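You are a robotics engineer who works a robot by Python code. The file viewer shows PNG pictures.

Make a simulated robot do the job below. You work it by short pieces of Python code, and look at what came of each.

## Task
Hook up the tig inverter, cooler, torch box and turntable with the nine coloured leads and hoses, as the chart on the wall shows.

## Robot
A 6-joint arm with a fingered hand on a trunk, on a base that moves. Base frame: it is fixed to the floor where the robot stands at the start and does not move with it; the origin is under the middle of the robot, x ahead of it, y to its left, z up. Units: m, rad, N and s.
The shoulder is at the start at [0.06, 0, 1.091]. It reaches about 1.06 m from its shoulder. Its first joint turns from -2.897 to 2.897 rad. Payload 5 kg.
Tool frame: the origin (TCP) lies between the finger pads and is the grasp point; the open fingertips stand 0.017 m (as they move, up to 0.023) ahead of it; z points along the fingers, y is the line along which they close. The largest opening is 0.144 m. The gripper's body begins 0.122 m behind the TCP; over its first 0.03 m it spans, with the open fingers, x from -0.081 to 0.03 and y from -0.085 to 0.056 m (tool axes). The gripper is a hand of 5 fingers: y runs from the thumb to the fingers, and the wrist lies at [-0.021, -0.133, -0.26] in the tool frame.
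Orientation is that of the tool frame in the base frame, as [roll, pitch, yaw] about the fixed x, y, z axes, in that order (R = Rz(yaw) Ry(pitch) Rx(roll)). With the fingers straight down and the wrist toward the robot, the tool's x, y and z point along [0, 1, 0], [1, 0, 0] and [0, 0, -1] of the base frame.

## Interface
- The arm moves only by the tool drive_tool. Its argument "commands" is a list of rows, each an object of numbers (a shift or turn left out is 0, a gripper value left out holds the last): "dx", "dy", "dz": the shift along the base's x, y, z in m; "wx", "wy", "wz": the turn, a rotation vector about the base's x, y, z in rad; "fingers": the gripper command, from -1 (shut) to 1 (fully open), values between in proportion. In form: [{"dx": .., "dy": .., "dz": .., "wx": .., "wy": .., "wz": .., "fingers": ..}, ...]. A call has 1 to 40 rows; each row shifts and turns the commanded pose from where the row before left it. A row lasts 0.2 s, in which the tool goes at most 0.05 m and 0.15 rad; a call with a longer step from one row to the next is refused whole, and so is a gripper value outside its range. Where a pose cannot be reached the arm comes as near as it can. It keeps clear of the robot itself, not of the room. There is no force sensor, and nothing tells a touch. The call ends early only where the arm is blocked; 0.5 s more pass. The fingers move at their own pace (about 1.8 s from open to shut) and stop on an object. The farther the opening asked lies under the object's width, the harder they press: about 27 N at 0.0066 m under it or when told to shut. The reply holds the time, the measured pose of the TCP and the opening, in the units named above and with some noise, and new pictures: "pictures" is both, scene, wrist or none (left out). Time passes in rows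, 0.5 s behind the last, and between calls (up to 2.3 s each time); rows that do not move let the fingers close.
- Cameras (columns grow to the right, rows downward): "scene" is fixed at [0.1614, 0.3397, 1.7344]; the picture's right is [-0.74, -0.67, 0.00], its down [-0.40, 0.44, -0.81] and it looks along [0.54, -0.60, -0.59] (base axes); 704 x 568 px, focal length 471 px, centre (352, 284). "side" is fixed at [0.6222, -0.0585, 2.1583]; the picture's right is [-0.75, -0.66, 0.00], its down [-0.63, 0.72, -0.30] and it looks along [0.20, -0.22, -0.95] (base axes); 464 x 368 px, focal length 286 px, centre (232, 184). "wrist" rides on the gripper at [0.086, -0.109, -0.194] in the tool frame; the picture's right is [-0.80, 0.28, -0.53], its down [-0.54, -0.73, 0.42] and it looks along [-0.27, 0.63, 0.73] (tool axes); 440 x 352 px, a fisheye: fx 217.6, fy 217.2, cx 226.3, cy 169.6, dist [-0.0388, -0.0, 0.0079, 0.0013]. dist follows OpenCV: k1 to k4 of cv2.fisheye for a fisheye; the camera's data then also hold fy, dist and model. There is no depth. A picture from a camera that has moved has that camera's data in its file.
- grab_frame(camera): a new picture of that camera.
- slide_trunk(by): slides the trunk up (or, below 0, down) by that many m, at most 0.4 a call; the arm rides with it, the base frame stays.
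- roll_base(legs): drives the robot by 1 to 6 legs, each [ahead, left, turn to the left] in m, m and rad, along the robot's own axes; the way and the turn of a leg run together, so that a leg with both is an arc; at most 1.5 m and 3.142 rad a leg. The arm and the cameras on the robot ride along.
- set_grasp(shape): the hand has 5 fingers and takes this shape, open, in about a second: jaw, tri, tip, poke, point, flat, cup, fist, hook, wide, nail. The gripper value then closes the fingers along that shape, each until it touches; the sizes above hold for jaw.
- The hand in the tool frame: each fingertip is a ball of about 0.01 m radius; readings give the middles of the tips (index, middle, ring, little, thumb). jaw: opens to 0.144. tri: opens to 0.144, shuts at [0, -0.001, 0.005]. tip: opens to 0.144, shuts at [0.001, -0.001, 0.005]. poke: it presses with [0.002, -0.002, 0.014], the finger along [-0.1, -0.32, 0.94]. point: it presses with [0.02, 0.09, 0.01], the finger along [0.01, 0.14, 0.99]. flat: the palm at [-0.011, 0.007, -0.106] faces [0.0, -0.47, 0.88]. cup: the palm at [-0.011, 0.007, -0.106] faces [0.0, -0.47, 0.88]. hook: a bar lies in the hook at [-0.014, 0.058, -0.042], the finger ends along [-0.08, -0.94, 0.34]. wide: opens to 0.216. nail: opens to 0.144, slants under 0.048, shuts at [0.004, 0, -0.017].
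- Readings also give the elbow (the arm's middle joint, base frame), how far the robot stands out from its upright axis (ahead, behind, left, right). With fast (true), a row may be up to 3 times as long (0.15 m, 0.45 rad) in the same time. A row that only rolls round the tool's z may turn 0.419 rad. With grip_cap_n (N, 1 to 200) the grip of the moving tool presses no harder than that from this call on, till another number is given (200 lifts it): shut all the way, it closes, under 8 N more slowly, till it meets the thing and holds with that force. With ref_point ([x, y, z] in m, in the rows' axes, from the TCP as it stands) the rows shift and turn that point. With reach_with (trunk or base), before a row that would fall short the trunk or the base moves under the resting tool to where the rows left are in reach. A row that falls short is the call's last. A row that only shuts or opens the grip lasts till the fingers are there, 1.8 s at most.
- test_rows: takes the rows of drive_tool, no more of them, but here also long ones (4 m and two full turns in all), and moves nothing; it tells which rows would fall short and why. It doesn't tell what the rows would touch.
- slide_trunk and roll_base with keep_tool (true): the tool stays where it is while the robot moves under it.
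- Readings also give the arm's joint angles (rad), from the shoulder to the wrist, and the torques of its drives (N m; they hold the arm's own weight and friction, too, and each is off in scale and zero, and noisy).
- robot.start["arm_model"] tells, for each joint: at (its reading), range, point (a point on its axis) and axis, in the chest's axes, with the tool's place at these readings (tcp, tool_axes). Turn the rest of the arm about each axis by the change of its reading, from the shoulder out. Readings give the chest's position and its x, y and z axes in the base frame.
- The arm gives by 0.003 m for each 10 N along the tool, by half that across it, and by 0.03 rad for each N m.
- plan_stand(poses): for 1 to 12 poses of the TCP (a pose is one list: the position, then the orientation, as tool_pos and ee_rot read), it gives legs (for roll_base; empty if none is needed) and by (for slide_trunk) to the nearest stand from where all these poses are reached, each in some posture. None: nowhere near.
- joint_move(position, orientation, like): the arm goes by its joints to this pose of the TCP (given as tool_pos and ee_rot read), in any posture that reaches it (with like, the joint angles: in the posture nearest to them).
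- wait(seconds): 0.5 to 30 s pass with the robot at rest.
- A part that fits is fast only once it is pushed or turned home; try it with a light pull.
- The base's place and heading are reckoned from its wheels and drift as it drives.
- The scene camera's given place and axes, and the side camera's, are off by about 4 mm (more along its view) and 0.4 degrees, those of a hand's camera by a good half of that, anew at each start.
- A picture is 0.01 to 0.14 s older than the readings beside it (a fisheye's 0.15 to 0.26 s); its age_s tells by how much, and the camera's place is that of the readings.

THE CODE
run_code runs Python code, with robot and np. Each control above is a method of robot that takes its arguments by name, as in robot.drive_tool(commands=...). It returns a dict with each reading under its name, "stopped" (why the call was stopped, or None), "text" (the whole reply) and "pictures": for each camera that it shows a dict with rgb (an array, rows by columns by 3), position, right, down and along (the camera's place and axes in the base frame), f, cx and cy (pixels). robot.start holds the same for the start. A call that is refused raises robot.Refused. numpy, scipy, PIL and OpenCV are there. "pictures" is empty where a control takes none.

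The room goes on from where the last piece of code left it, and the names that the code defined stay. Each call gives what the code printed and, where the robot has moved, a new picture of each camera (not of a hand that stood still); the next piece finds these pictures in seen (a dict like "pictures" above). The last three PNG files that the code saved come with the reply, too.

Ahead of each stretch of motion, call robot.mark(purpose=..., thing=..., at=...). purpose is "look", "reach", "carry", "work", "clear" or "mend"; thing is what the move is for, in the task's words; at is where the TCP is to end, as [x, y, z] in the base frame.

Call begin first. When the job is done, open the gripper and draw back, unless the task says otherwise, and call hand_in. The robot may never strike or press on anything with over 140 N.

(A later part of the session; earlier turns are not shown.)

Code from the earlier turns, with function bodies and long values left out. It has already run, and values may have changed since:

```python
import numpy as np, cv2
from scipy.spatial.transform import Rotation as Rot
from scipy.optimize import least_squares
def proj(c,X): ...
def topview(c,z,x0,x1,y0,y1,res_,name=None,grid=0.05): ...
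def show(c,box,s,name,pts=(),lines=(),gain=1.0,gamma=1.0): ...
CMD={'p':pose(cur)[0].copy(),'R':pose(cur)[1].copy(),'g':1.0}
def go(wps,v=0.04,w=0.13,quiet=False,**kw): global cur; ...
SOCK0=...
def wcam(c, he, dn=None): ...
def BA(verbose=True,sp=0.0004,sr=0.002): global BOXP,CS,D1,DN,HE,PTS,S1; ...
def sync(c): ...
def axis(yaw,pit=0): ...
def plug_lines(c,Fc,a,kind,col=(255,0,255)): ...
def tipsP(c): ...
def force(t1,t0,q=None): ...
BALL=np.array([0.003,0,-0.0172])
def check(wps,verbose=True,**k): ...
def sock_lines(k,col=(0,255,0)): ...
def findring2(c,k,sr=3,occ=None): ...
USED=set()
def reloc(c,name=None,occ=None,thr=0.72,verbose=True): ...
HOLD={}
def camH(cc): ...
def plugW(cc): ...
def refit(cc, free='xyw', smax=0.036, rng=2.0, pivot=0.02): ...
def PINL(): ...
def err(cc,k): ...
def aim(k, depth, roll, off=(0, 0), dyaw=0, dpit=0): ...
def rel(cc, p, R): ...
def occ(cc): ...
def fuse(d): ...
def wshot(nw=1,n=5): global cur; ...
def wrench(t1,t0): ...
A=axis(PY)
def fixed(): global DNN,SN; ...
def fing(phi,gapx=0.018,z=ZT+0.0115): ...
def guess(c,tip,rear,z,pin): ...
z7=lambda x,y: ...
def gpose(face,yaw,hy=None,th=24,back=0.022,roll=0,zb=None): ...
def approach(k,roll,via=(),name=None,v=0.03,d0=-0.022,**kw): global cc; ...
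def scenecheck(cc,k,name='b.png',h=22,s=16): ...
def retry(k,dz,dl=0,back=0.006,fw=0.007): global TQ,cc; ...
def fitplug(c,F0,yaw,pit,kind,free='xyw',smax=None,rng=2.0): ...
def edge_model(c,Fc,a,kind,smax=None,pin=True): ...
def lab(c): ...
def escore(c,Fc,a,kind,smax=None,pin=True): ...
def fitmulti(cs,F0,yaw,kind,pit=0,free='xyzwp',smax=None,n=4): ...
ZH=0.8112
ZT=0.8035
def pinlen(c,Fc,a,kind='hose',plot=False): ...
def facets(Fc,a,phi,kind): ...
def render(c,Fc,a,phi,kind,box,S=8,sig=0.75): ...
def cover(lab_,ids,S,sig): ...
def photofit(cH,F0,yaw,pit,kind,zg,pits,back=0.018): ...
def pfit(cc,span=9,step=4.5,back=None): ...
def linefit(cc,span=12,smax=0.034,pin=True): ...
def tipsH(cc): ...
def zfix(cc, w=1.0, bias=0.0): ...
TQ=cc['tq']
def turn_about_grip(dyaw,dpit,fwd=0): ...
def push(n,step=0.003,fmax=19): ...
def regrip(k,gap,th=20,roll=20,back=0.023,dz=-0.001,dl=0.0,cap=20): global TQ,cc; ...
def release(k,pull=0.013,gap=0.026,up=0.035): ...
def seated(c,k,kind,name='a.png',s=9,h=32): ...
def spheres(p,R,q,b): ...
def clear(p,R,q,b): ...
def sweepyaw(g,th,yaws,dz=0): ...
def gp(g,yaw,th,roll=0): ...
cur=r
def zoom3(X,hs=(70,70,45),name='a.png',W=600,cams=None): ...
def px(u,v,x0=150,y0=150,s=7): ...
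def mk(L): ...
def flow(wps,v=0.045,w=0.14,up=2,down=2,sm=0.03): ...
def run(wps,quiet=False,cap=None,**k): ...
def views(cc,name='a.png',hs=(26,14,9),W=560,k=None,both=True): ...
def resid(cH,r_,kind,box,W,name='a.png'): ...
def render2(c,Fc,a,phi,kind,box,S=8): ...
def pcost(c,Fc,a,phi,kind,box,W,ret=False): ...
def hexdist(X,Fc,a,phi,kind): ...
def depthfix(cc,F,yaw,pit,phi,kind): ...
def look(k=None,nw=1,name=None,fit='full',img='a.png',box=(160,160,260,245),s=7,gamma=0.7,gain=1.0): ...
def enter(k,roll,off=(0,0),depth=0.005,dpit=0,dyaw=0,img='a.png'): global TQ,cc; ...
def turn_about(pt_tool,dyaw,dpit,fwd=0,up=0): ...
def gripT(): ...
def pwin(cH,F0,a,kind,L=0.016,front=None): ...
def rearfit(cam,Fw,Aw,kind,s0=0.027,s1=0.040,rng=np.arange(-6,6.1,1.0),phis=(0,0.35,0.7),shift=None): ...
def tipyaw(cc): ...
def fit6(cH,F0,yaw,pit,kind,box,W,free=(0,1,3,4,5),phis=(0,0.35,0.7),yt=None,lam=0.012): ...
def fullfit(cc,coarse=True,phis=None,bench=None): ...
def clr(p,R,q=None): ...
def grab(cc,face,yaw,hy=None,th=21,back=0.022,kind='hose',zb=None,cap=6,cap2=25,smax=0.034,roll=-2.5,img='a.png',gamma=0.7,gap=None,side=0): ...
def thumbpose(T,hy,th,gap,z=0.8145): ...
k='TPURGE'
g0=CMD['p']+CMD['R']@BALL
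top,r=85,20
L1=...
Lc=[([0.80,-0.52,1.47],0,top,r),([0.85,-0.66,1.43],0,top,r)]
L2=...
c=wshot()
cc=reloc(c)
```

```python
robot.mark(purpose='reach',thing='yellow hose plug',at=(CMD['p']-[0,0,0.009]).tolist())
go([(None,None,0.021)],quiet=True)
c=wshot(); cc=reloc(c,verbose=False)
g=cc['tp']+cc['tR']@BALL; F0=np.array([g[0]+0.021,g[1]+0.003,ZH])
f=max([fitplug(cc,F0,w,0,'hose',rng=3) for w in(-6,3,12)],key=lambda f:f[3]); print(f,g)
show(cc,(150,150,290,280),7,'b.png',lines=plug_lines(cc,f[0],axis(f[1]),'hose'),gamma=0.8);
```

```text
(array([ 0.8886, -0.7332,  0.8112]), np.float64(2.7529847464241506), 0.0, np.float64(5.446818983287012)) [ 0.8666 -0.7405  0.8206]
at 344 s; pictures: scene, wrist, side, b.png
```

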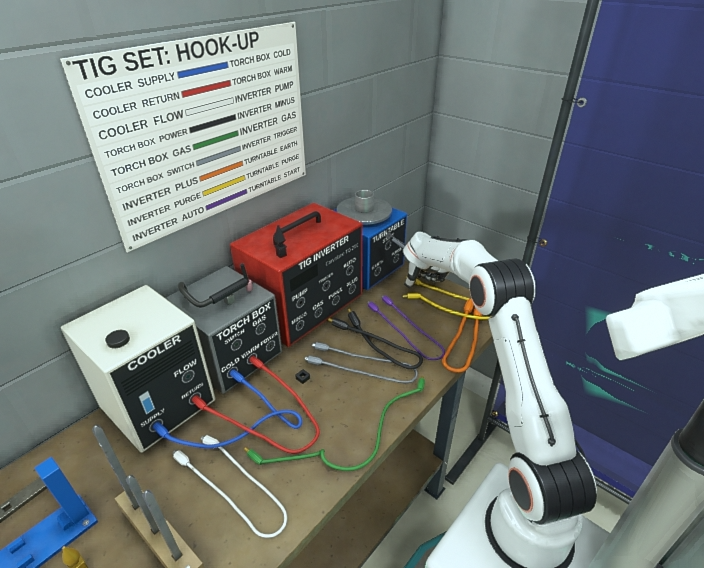

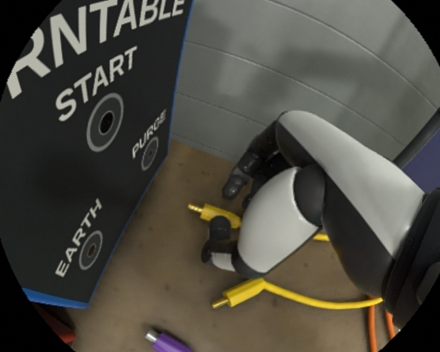

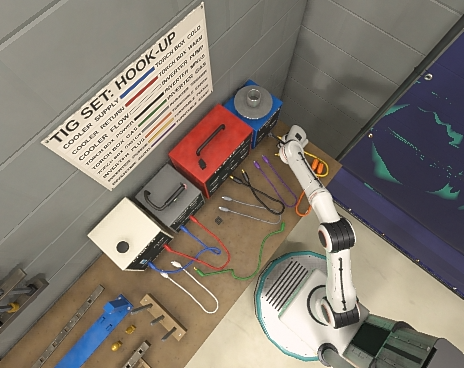

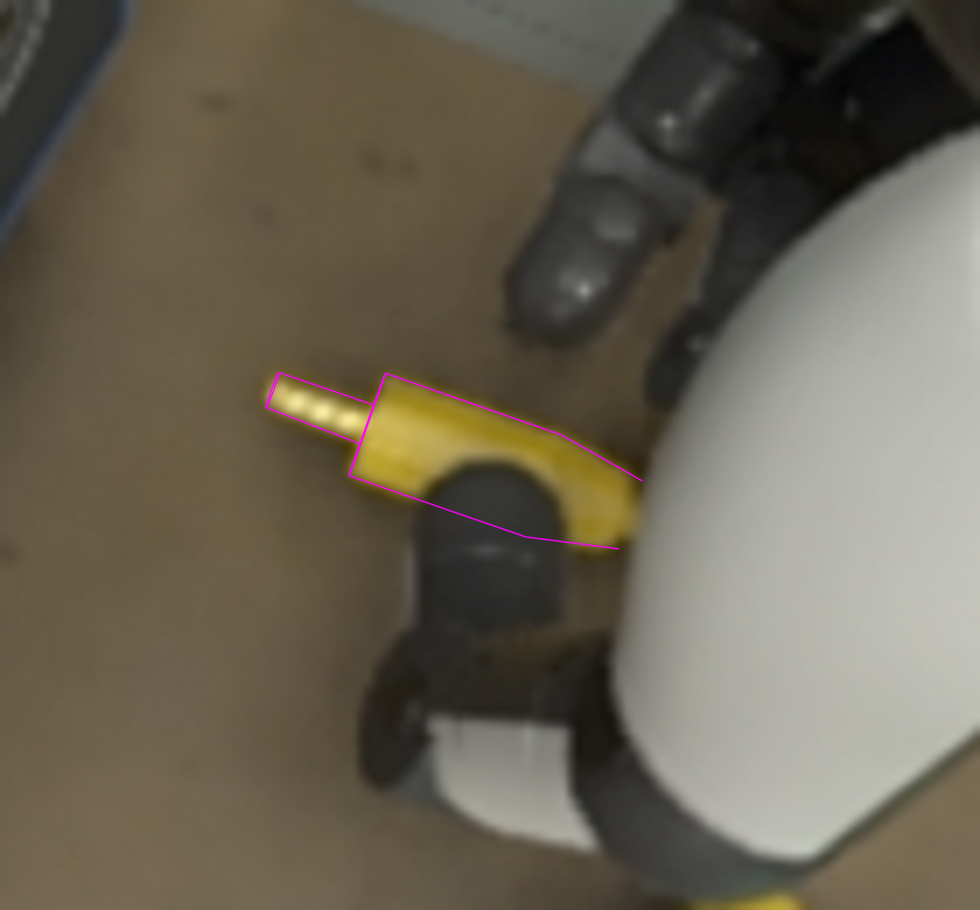

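```python
cc=grab(cc,f[0],f[1],0,20,0.023,roll=-2.5,side=-0.002,gamma=0.9)
def lift_to(k,roll,d=-0.009,cap=10,via=(),dpit=1,img='b.png',**kw):
    global cc
    robot.mark(purpose='carry',thing=kw.pop('thing','plug'),at=aim(k,0,roll)[0].tolist())
    path=[(CMD['p']+[0,0,0.008],None,-1,0.008)]+list(via)+[rel(cc,*aim(k,d-0.012,roll*0.8,off=(0,kw.pop('zo',-0.008)),dpit=dpit))+(None,0.03),rel(cc,*aim(k,d,roll,dpit=dpit))+(None,0.01)]
    assert check([rel(cc,*aim(k,PINL()+0.005,roll,dpit=dpit))],verbose=False) or print('SEAT POSE TIGHT') is None
    run(path,cap=cap,quiet=True,up=0.5,down=0.5,sm=0.012)
    cc=look(k,img=img,**kw)
if cc['gap']>0.008:
    roll=8; lift_to(k,roll,thing='yellow hose plug',gamma=0.9)
```

```text
down [-0.1 -0.4  3.5] tips [[0.8654, -0.7595, 0.8117], [0.8642, -0.7159, 0.8131]]
gap 0.0118 0.0104
bench: dz bias 0.2 dyaw 0.8
bench: dz bias 0.2 dyaw 0.7
fit 3.33 F [20.2  2.6 17.6] yaw 3.6 (tips 2.9) pit 0.4 phi 48 contact [7.1 7.1] back 22.6 sink 0.7
rings 2 corr [ 0.5  1.2 -0.3] gap 0.0092 fit 4.65 F [19.5  3.2 14.7] yaw 5.2 (tips 3.1) pit 2.5 phi 11 contact [7.7 7.8] back 21.7 sink 3.0
TPURGE tip depth -11.2 left 0.9 up -2.8 mm | yaw 1.2 pit 3.6 | face gap 26.2
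at 349 s; pictures: scene, wrist, side, a.png, b.png
```

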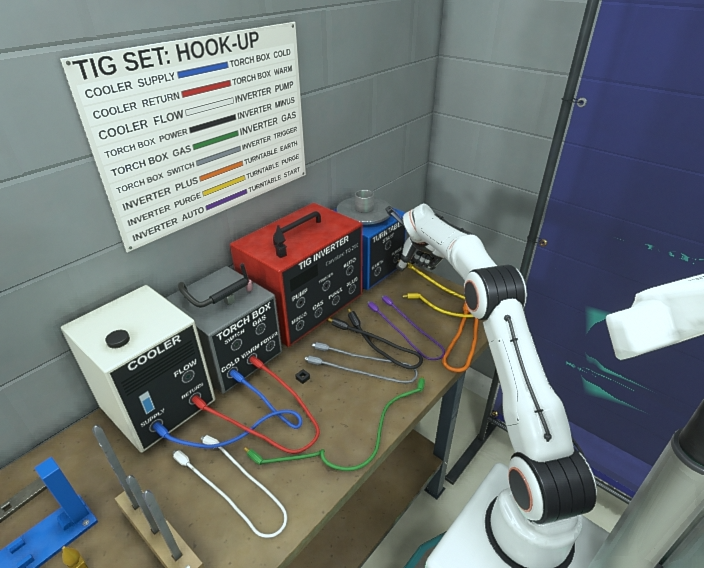

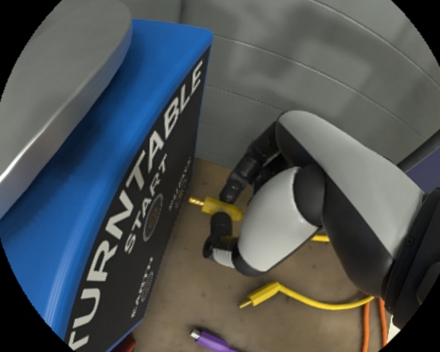

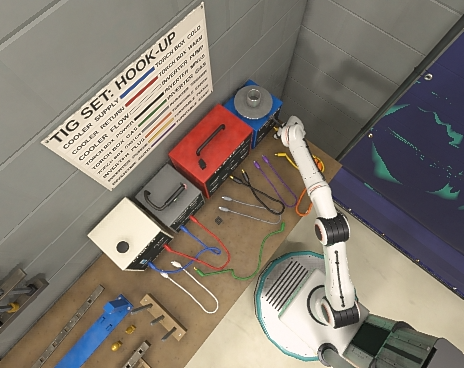

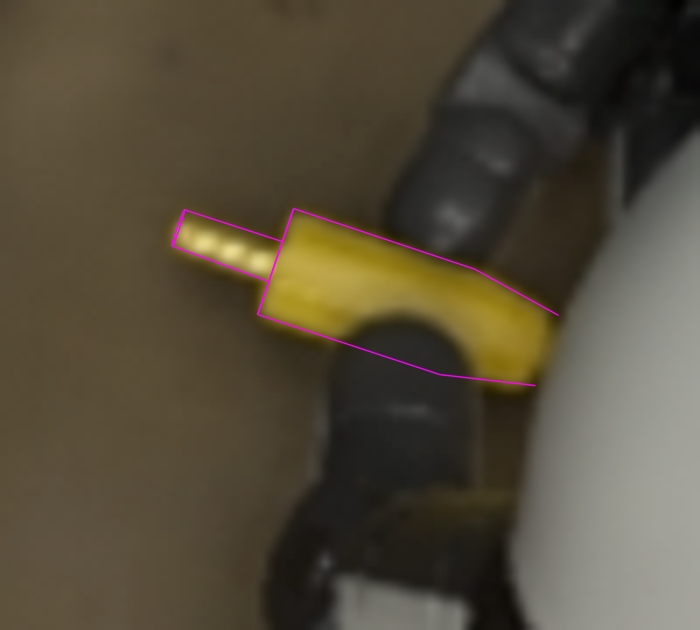

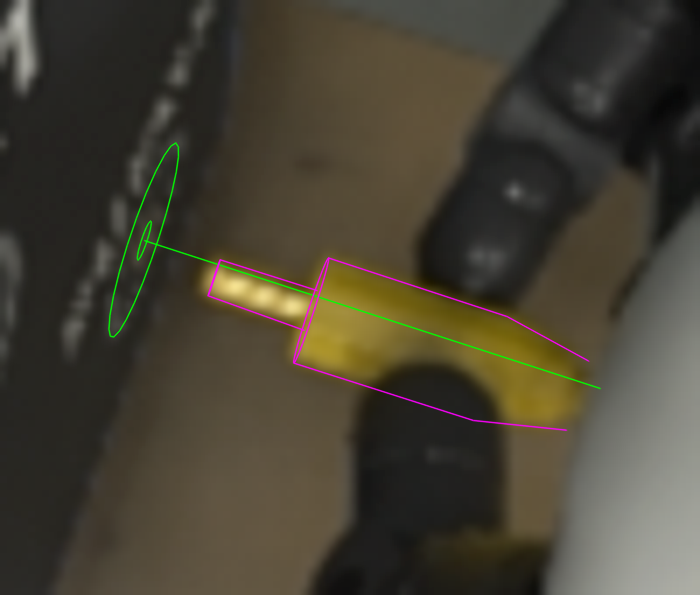

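```python
def feed(k,roll,dpit=1,dyaw=0,off=(0,0),depth=0.005,fit='fine',**kw):
    global cc
    go([rel(cc,*aim(k,-0.005,roll,off,dyaw,dpit))+(None,0.008)],quiet=True)
    cc=look(k,fit=fit,img='a.png',**kw)
    enter(k,roll,off,depth,dpit,dyaw,img='b.png')
feed(k,roll,dpit=2,dyaw=1,gamma=0.9)
```

```text
rings 1 corr [ 0.7  0.5 -0. ] gap 0.0102 fit 4.59 F [19.2  2.6 14.8] yaw 6.0 (tips 3.2) pit 6.0 phi 16 contact [9.5 9.2] back 20.5 sink 4.6
TPURGE tip depth -5.6 left 0.5 up 0.4 mm | yaw 1.4 pit 5.5 | face gap 20.6
force [-1.8 -1.2 -0.5]
rings 0 corr [0. 0. 0.] gap 0.0078 TPURGE tip depth 5.9 left -1.7 up -0.7 mm | yaw 0.9 pit 2.0 | face gap 9.1
force [ 0.3 -2.3 -1.5]
at 352 s; pictures: scene, wrist, side, a.png, b.png
```

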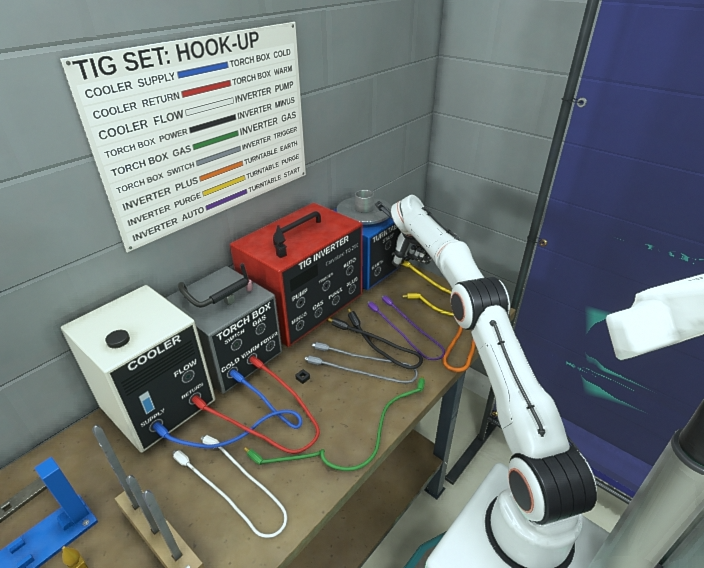

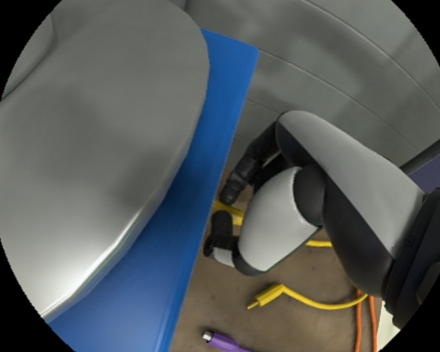

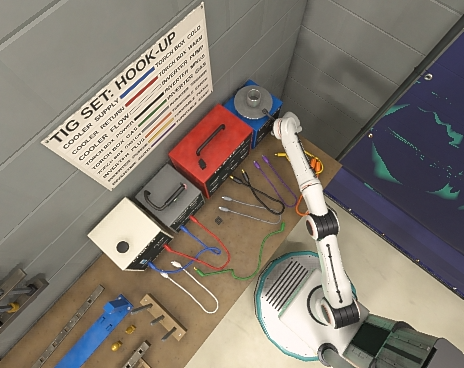

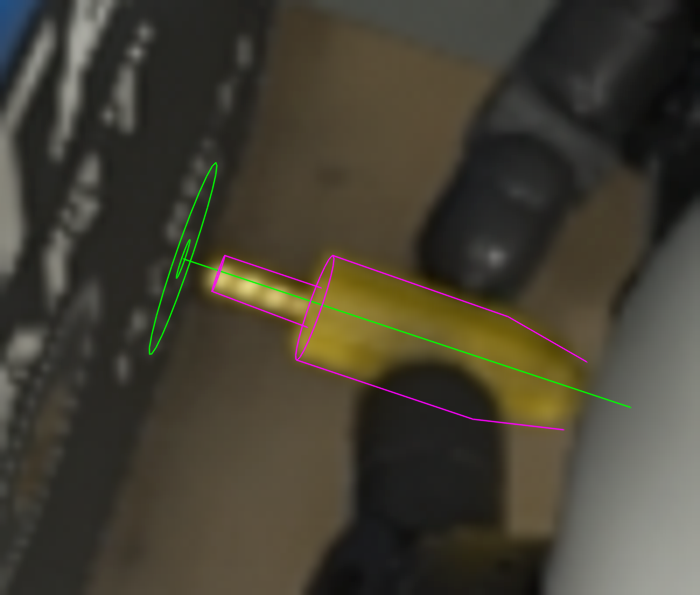

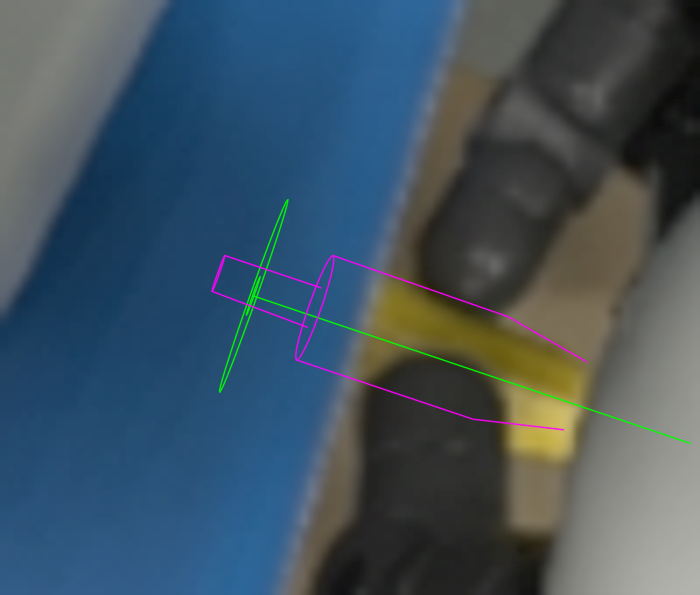

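```python
fixed(); views(cc,k=k,hs=(30,14,9))
```

```text
at 352 s; pictures: a.png
```

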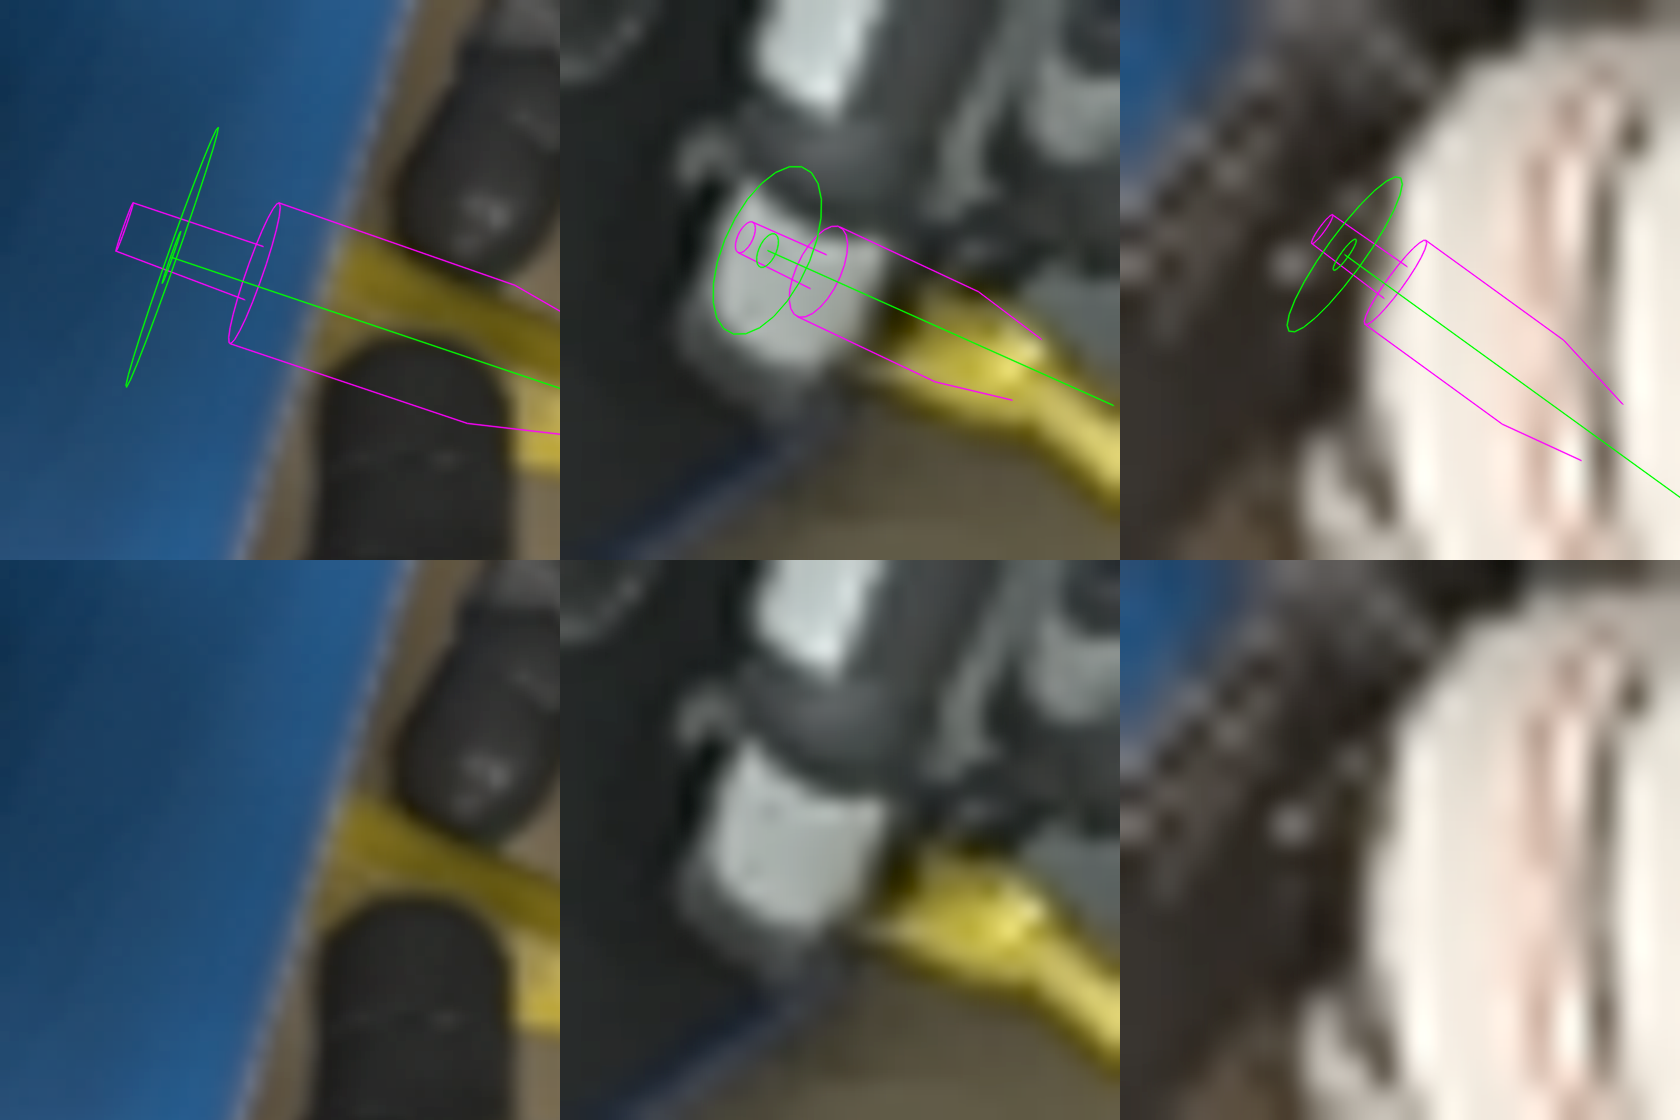

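```python
go([(CMD['p']+A*0.002+[0,0,0.003],None,-1)],quiet=True); print(force(cur['joint torques'],TQ),cur['finger_gap'])
go([(CMD['p']+A*0.003,None,-1)],grip_cap_n=27,quiet=True); print(force(cur['joint torques'],TQ),cur['finger_gap'])
push(4,fmax=17)
cc=look(k,fit=None,img='b.png'); print(force(cc['tq'],TQ)); fixed(); views(cc,k=k,hs=(30,14,9),both=False)
```

```text
[-2.7 -1.4 -1.6] 0.0077
[-6.7  0.4 -1.1] 0.0071
[-9.2  0.9 -2. ] x 0.9258 gap 0.0061
[-13.    1.   -1.9] x 0.9280 gap 0.006
[-11.    0.3  -2.4] x 0.9317 gap 0.0059
[-4.2 -5.4 -2.2] x 0.9373 gap 0.0058
rings 0 corr [0. 0. 0.] gap 0.0059 TPURGE tip depth 23.2 left -3.7 up 5.7 mm | yaw 0.9 pit 2.0 | face gap -8.2
[ 0.8 -3.  -0.6]
at 357 s; pictures: scene, wrist, side, b.png, a.png
```

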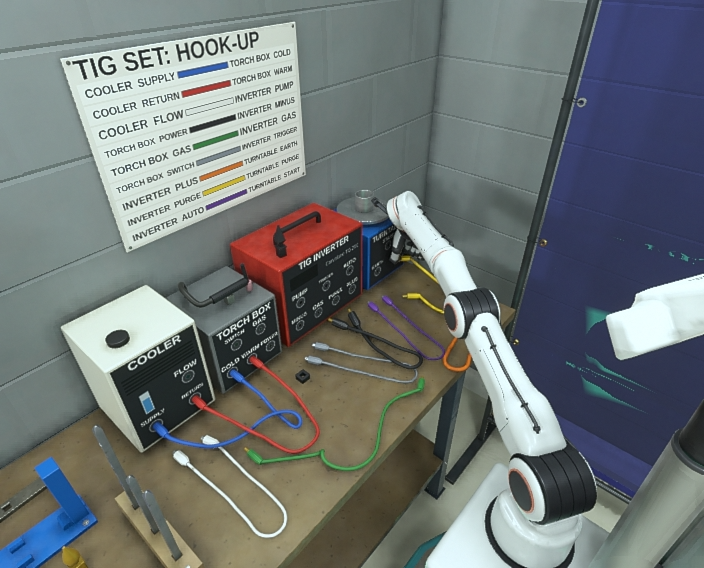

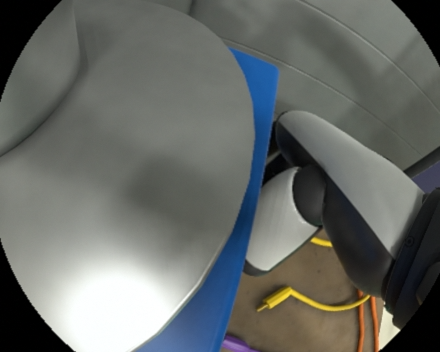

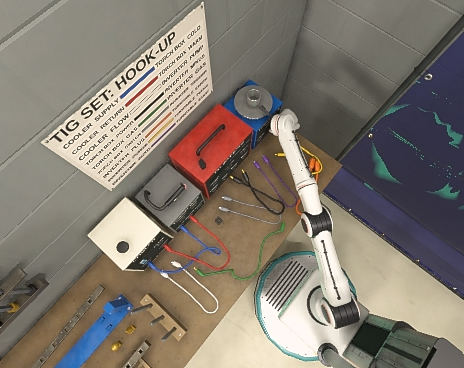

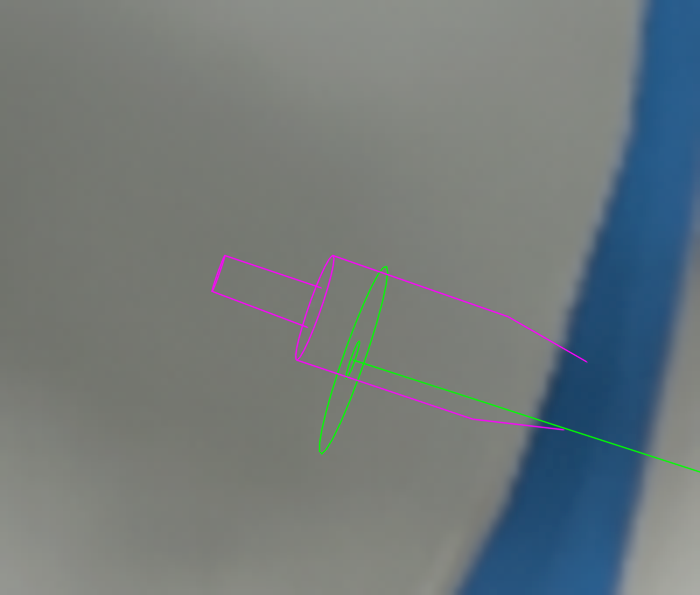

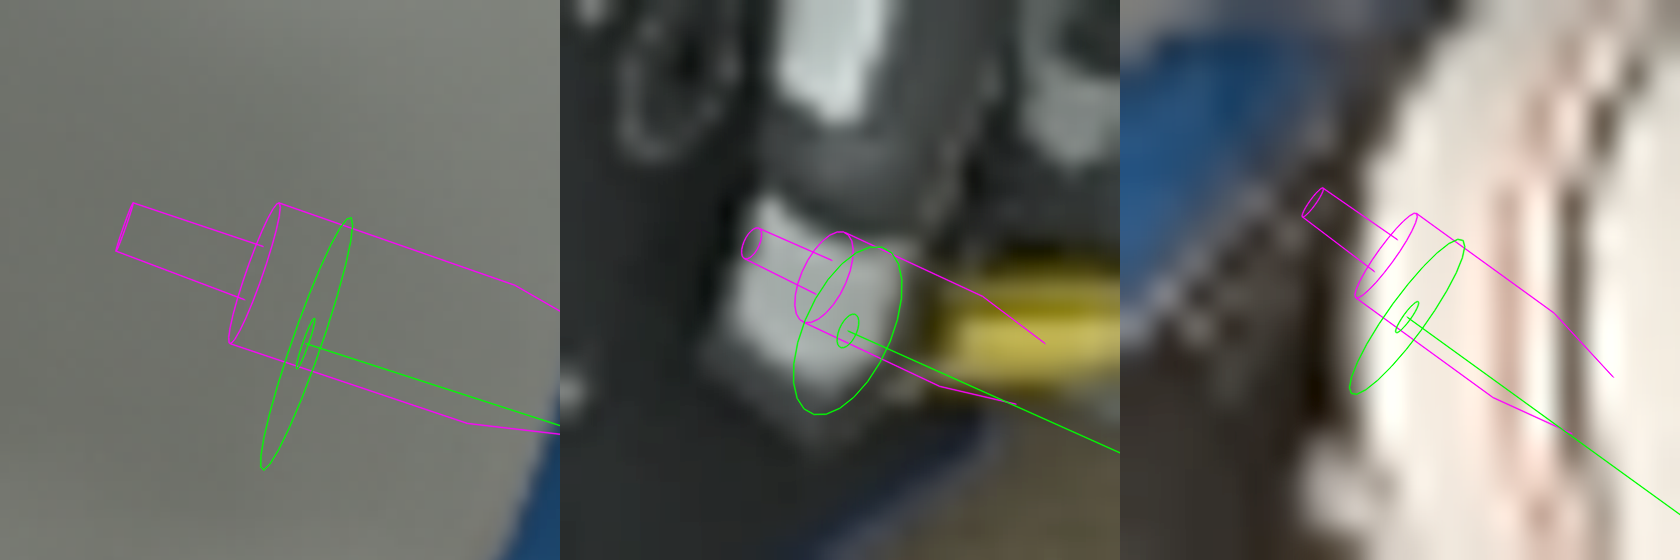

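```python
u=proj(SN,PTS[k]-A*0.03); h=30
show(SN,(u[0]-h,u[1]-h,u[0]+h,u[1]+h),14,'a.png',lines=sock_lines(k)+plug_lines(SN,PTS[k],A,'hose'),pts=tipsP(cc),gamma=0.7);
print(cc['tp']+cc['tips'][[0,4]]@cc['tR'].T-PTS[k])
```

```text
[[-0.0114 -0.0184  0.0062]
 [-0.0155  0.0088  0.0113]]
at 357 s; pictures: a.png
```

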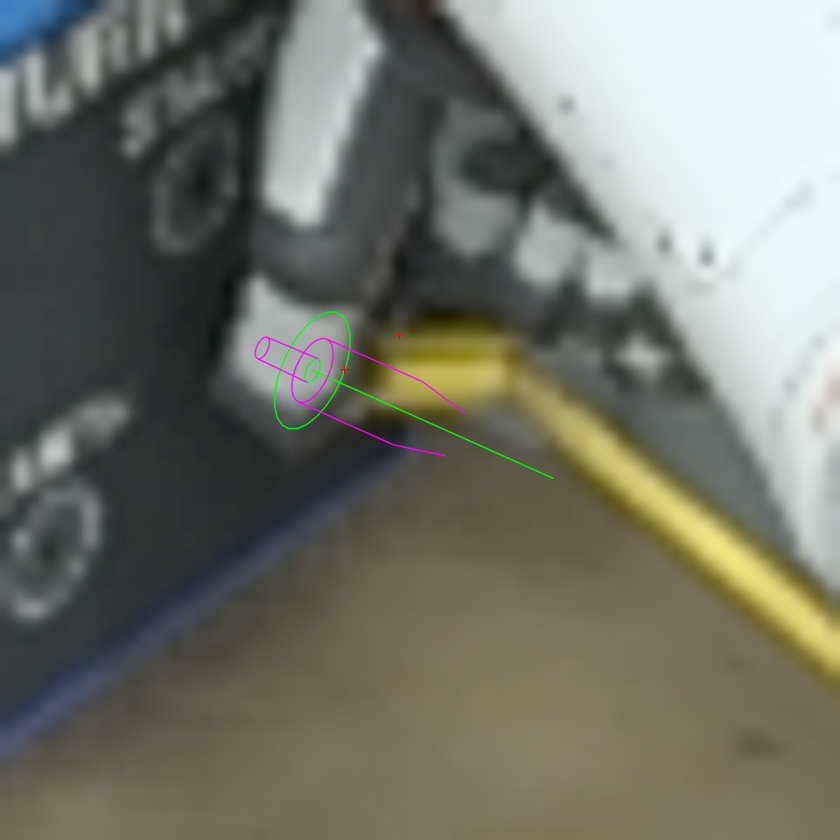

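```python
robot.mark(purpose='mend',thing='yellow hose plug',at=gp([0.875,-0.74,0.8205],0,20,-2.5)[0].tolist())
g=CMD['p']+CMD['R']@BALL
go([gp(g-A*0.014+[0,0,-0.002],-2,17,8)+(-1,0.007),gp(g-A*0.034+[0,0,-0.006],-1,21,5)+(-1,0.01)],grip_cap_n=10,quiet=True)
cc=look(k,fit=None,img='b.png',gamma=0.9); fixed()
u=proj(SN,PTS[k]-A*0.04); h=30
show(SN,(u[0]-h,u[1]-h,u[0]+h,u[1]+h),14,'a.png',lines=sock_lines(k),pts=tipsP(cc),gamma=0.7);
```

```text
rings 2 corr [ 0.6  1.3 -0.1] gap 0.0061 TPURGE tip depth -9.0 left -1.0 up 2.4 mm | yaw 3.1 pit 7.3 | face gap 23.9
at 359 s; pictures: scene, wrist, side, b.png, a.png
```

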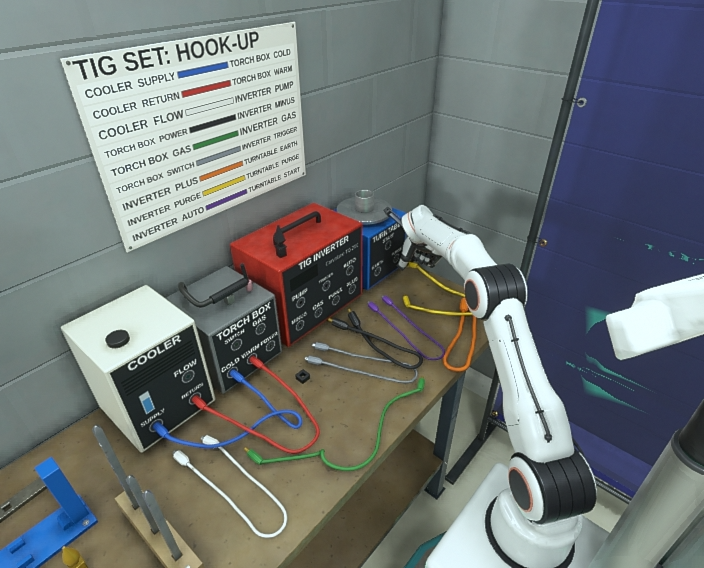

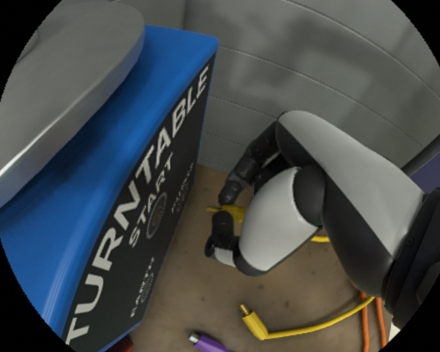

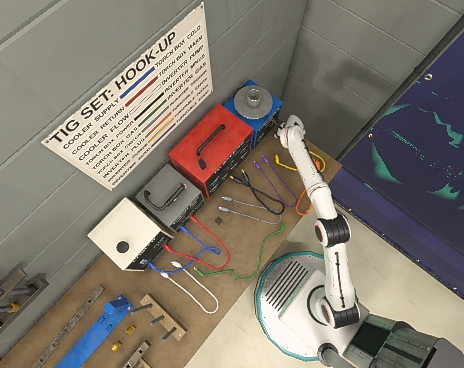

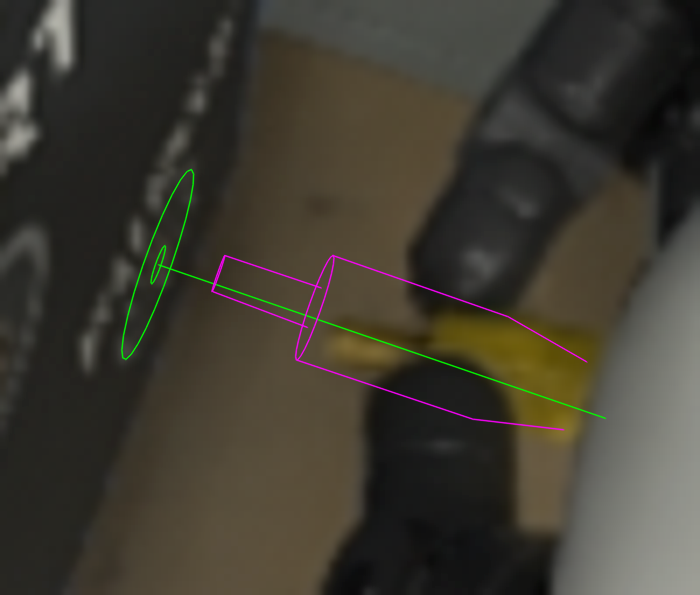

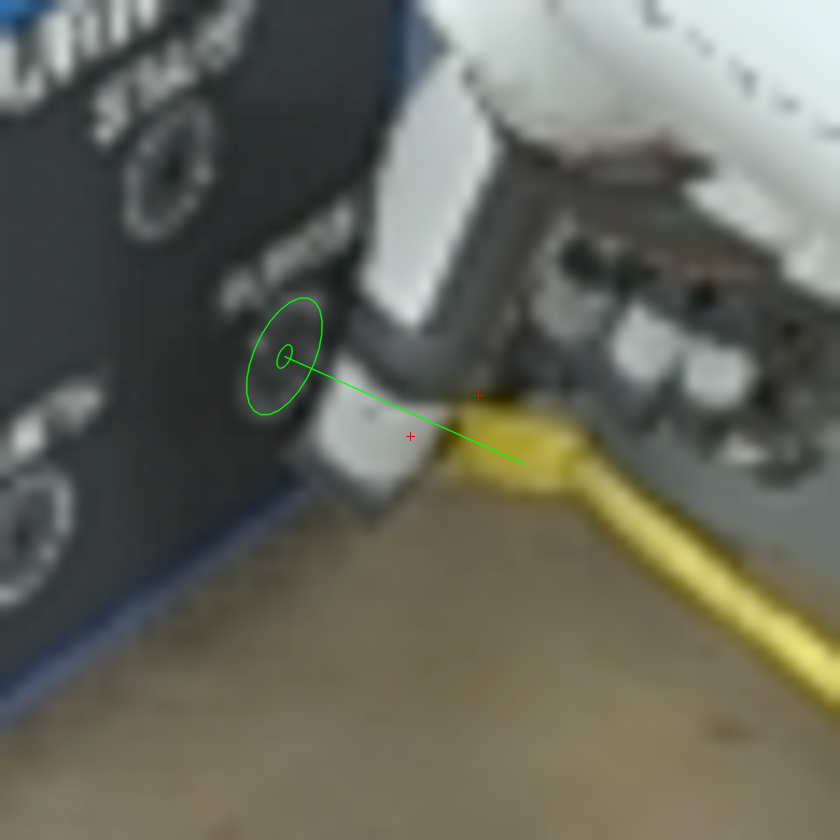

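```python
run([gp([0.888,-0.738,0.84],0,21,0)+(-1,0.02),gp([0.884,-0.738,0.8215],0,21,-2.5)+(-1,0.012)],cap=5,quiet=True,up=0.5,down=0.5)
go([(None,None,0.022)],quiet=True)
c=wshot(); cc=reloc(c)
g=cc['tp']+cc['tR']@BALL; F0=np.array([g[0]+0.006,g[1]+0.003,ZH])
f=max([fitplug(cc,F0,w,0,'hose',rng=3.5) for w in(-10,3,16)],key=lambda f:f[3]); print(f,g)
show(cc,(130,130,290,280),6,'b.png',lines=plug_lines(cc,f[0],axis(f[1]),'hose')+sock_lines(k)[:2],gamma=0.8);
```

```text
reloc [ 0.6  1.3 -0.1 -0.2  0.6 -0.7] EARTH:0.96(0.1,0.0) TPURGE:0.93(-0.0,-0.1)
(array([ 0.8914, -0.733 ,  0.8112]), np.float64(8.200681929010024), 0.0, np.float64(4.740035602867768)) [ 0.8867 -0.7338  0.8201]
at 362 s; pictures: scene, wrist, side, b.png
```

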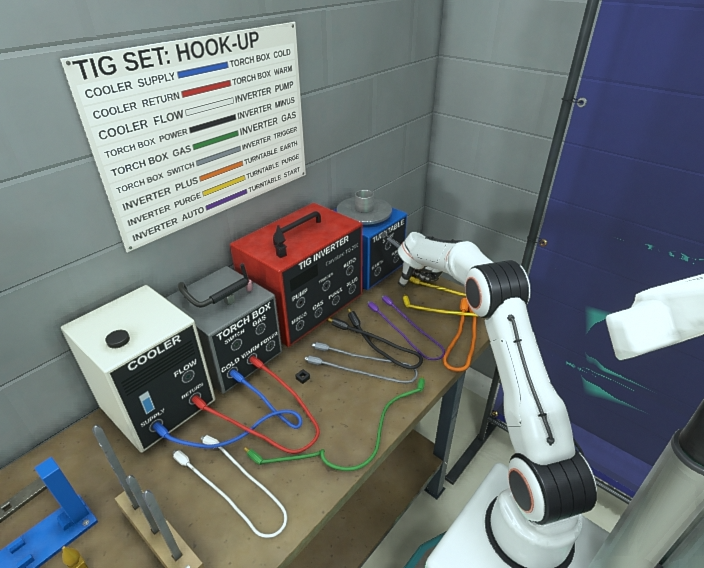

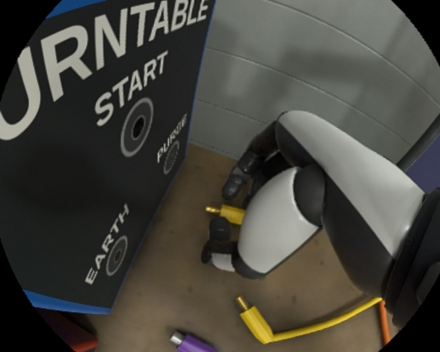

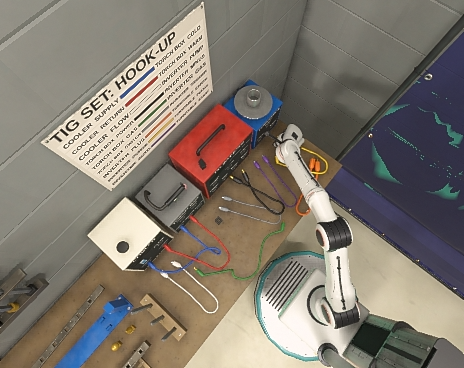

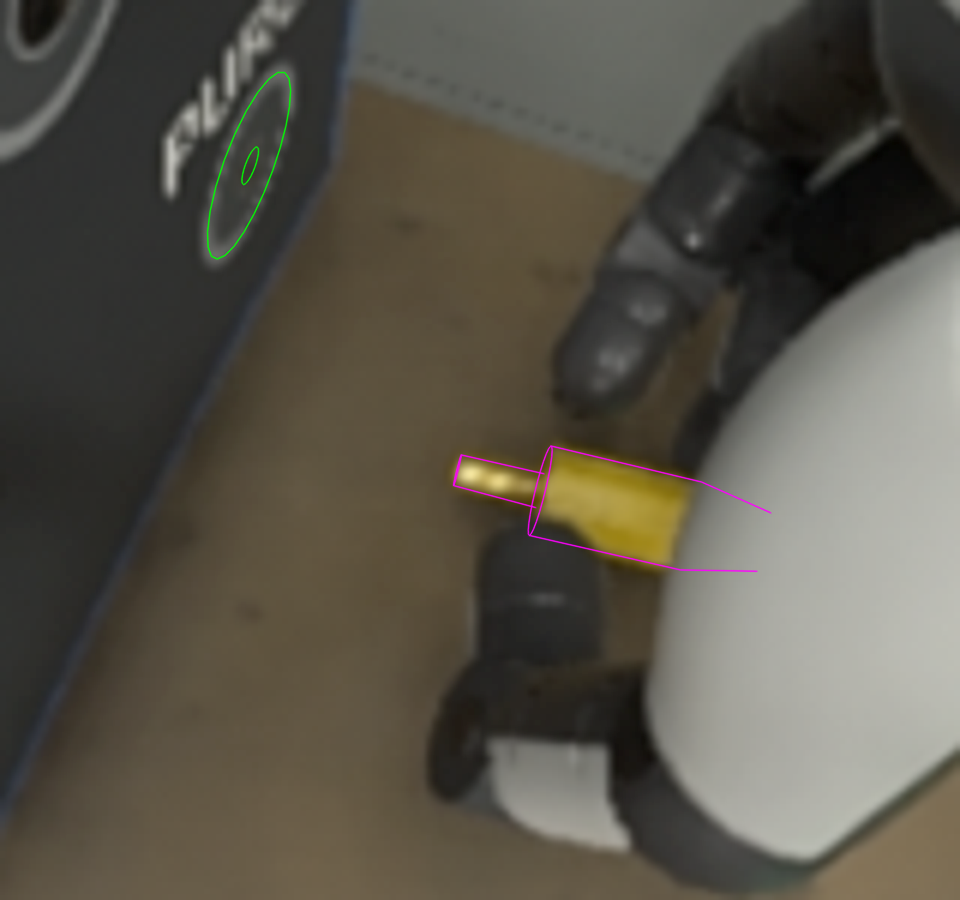

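```python
BIAS=np.zeros(6)
def reloc(c,name=None,occ=None,thr=0.72,verbose=True,upd=True):
    global BIAS
    cc=wcam(c,HE,BIAS); obs=[]
    for k in SOCK0:
        if k in USED: continue
        f=findring2(cc,k,occ=occ)
        if f and f[1]>thr: obs.append((k,f[0],f[1]))
    def f(x):
        c2=wcam(c,HE,x); return np.r_[np.concatenate([(proj(c2,PTS[k])-uv)/(0.2 if sc>0.85 else 0.35) for k,uv,sc in obs]+[[]]),(x-BIAS)/np.array([0.0006]*3+[0.002]*3)]
    x=least_squares(f,BIAS.copy(),x_scale=1e-3,loss='soft_l1').x; c2=wcam(c,HE,x)
    Q=Rot.from_rotvec(x[3:]).as_matrix(); c2['tp']=c['tp']+x[:3]; c2['tR']=Q@c['tR']; c2['obs']={k:uv for k,uv,sc in obs}; c2['tp0']=c['tp']
    if upd and len(obs)>=2: BIAS=np.r_[0.3*BIAS[:3]+0.55*x[:3],0,0,0]
    if verbose: print('reloc',np.round(x*1e3,1),' '.join('%s:%.2f(%.1f,%.1f)'%(k,sc,*(uv-proj(c2,PTS[k]))) for k,uv,sc in obs))
    return c2
for i in range(3): cc=reloc(c)
f=fitplug(cc,f[0],f[1],0,'hose'); print(f)
for th in (20,23,26): print(th,[(r_,)+clr(*gp(PTS[k]-A*0.016,1,th,r_),np.array([0.6,0.9,0,1.0,-0.3,1.2,1.0]))[2:] for r_ in (0,8,16,24)])
cc=grab(cc,f[0],f[1],f[1]-3,23,0.023,roll=-2.5,side=-0.002,gamma=0.9)
```

```text
reloc [ 0.6  1.3 -0.1 -0.1  0.4 -0.5] EARTH:0.96(0.1,0.0) TPURGE:0.93(-0.0,-0.1)
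reloc [ 0.7  1.3 -0.3 -0.1  0.3 -0.3] EARTH:0.96(0.0,0.0) TPURGE:0.93(-0.0,-0.1)
reloc [ 0.7  1.3 -0.3  0.   0.2 -0.6] EARTH:0.96(0.1,0.0) TPURGE:0.93(-0.0,-0.1)
(array([ 0.8914, -0.7328,  0.8112]), np.float64(8.218518596147797), 0.0, np.float64(4.7362800862587875))
20 [(0, 'thumb-tt', 18), (8, 'thumb-tt', 18), (16, 'thumb-tt', 18), (24, 'thumb-tt', 18)]
23 [(0, 'thumb-tt', 21), (8, 'thumb-tt', 21), (16, 'thumb-tt', 21), (24, 'thumb-tt', 21)]
26 [(0, 'thumb-tt', 25), (8, 'thumb-tt', 25), (16, 'thumb-tt', 25), (24, 'thumb-tt', 25)]
down [-2.5  2.1  5.8] tips [[0.8718, -0.7617, 0.8124], [0.8665, -0.7164, 0.8135]]
gap 0.0118 0.0096
bench: dz bias 1.2 dyaw -2.1
bench: dz bias 1.3 dyaw -2.0
fit 3.74 F [19.8  2.8 16.6] yaw 3.3 (tips 5.3) pit 0.2 phi 47 contact [7.7 7.6] back 22.7 sink 1.2
at 366 s; pictures: scene, wrist, side, a.png
```

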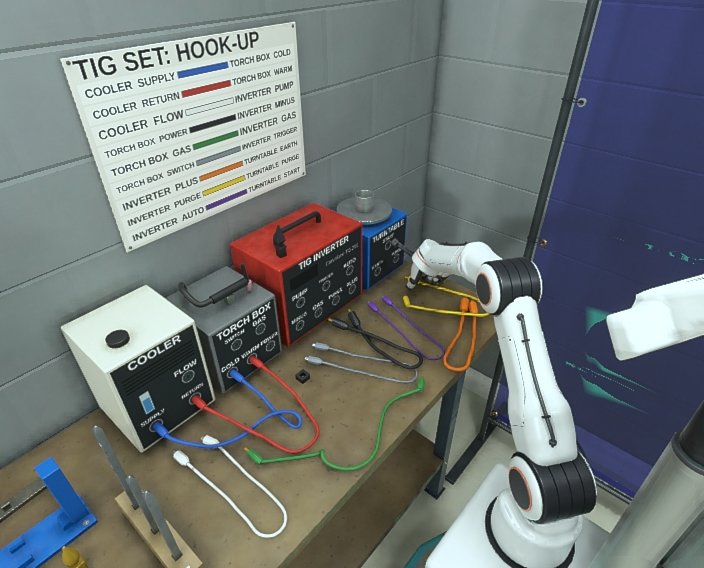

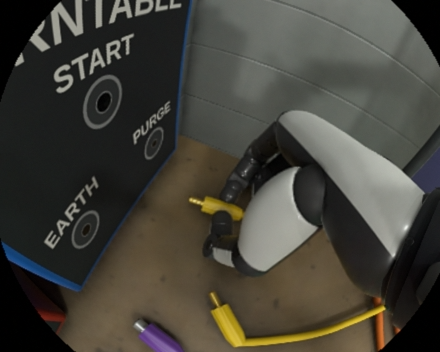

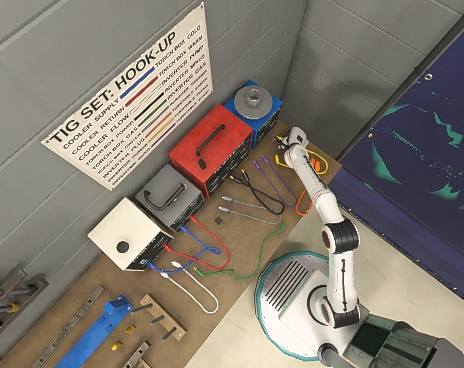

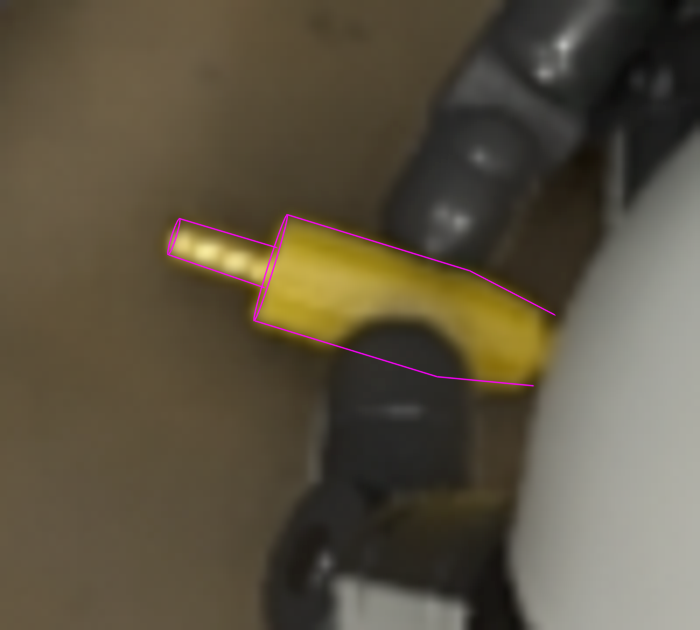

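```python
fit6.__defaults__=((0,1,3,4,5),(0,0.35,0.7),None,0.03)
HOLD['dyaw']=-0.5
roll=0; lift_to(k,roll,d=-0.007,cap=12,thing='yellow hose plug',gamma=0.9,dpit=0)
```

```text
rings 2 corr [ 0.4  1.5 -0.1] gap 0.0096 fit 3.56 F [19.9  2.6 14.3] yaw 2.5 (tips 3.0) pit -2.5 phi 46 contact [7.2 7.3] back 22.2 sink 1.6
TPURGE tip depth -7.5 left -0.7 up -5.1 mm | yaw -0.5 pit -2.6 | face gap 22.4
at 367 s; pictures: scene, wrist, side, b.png
```

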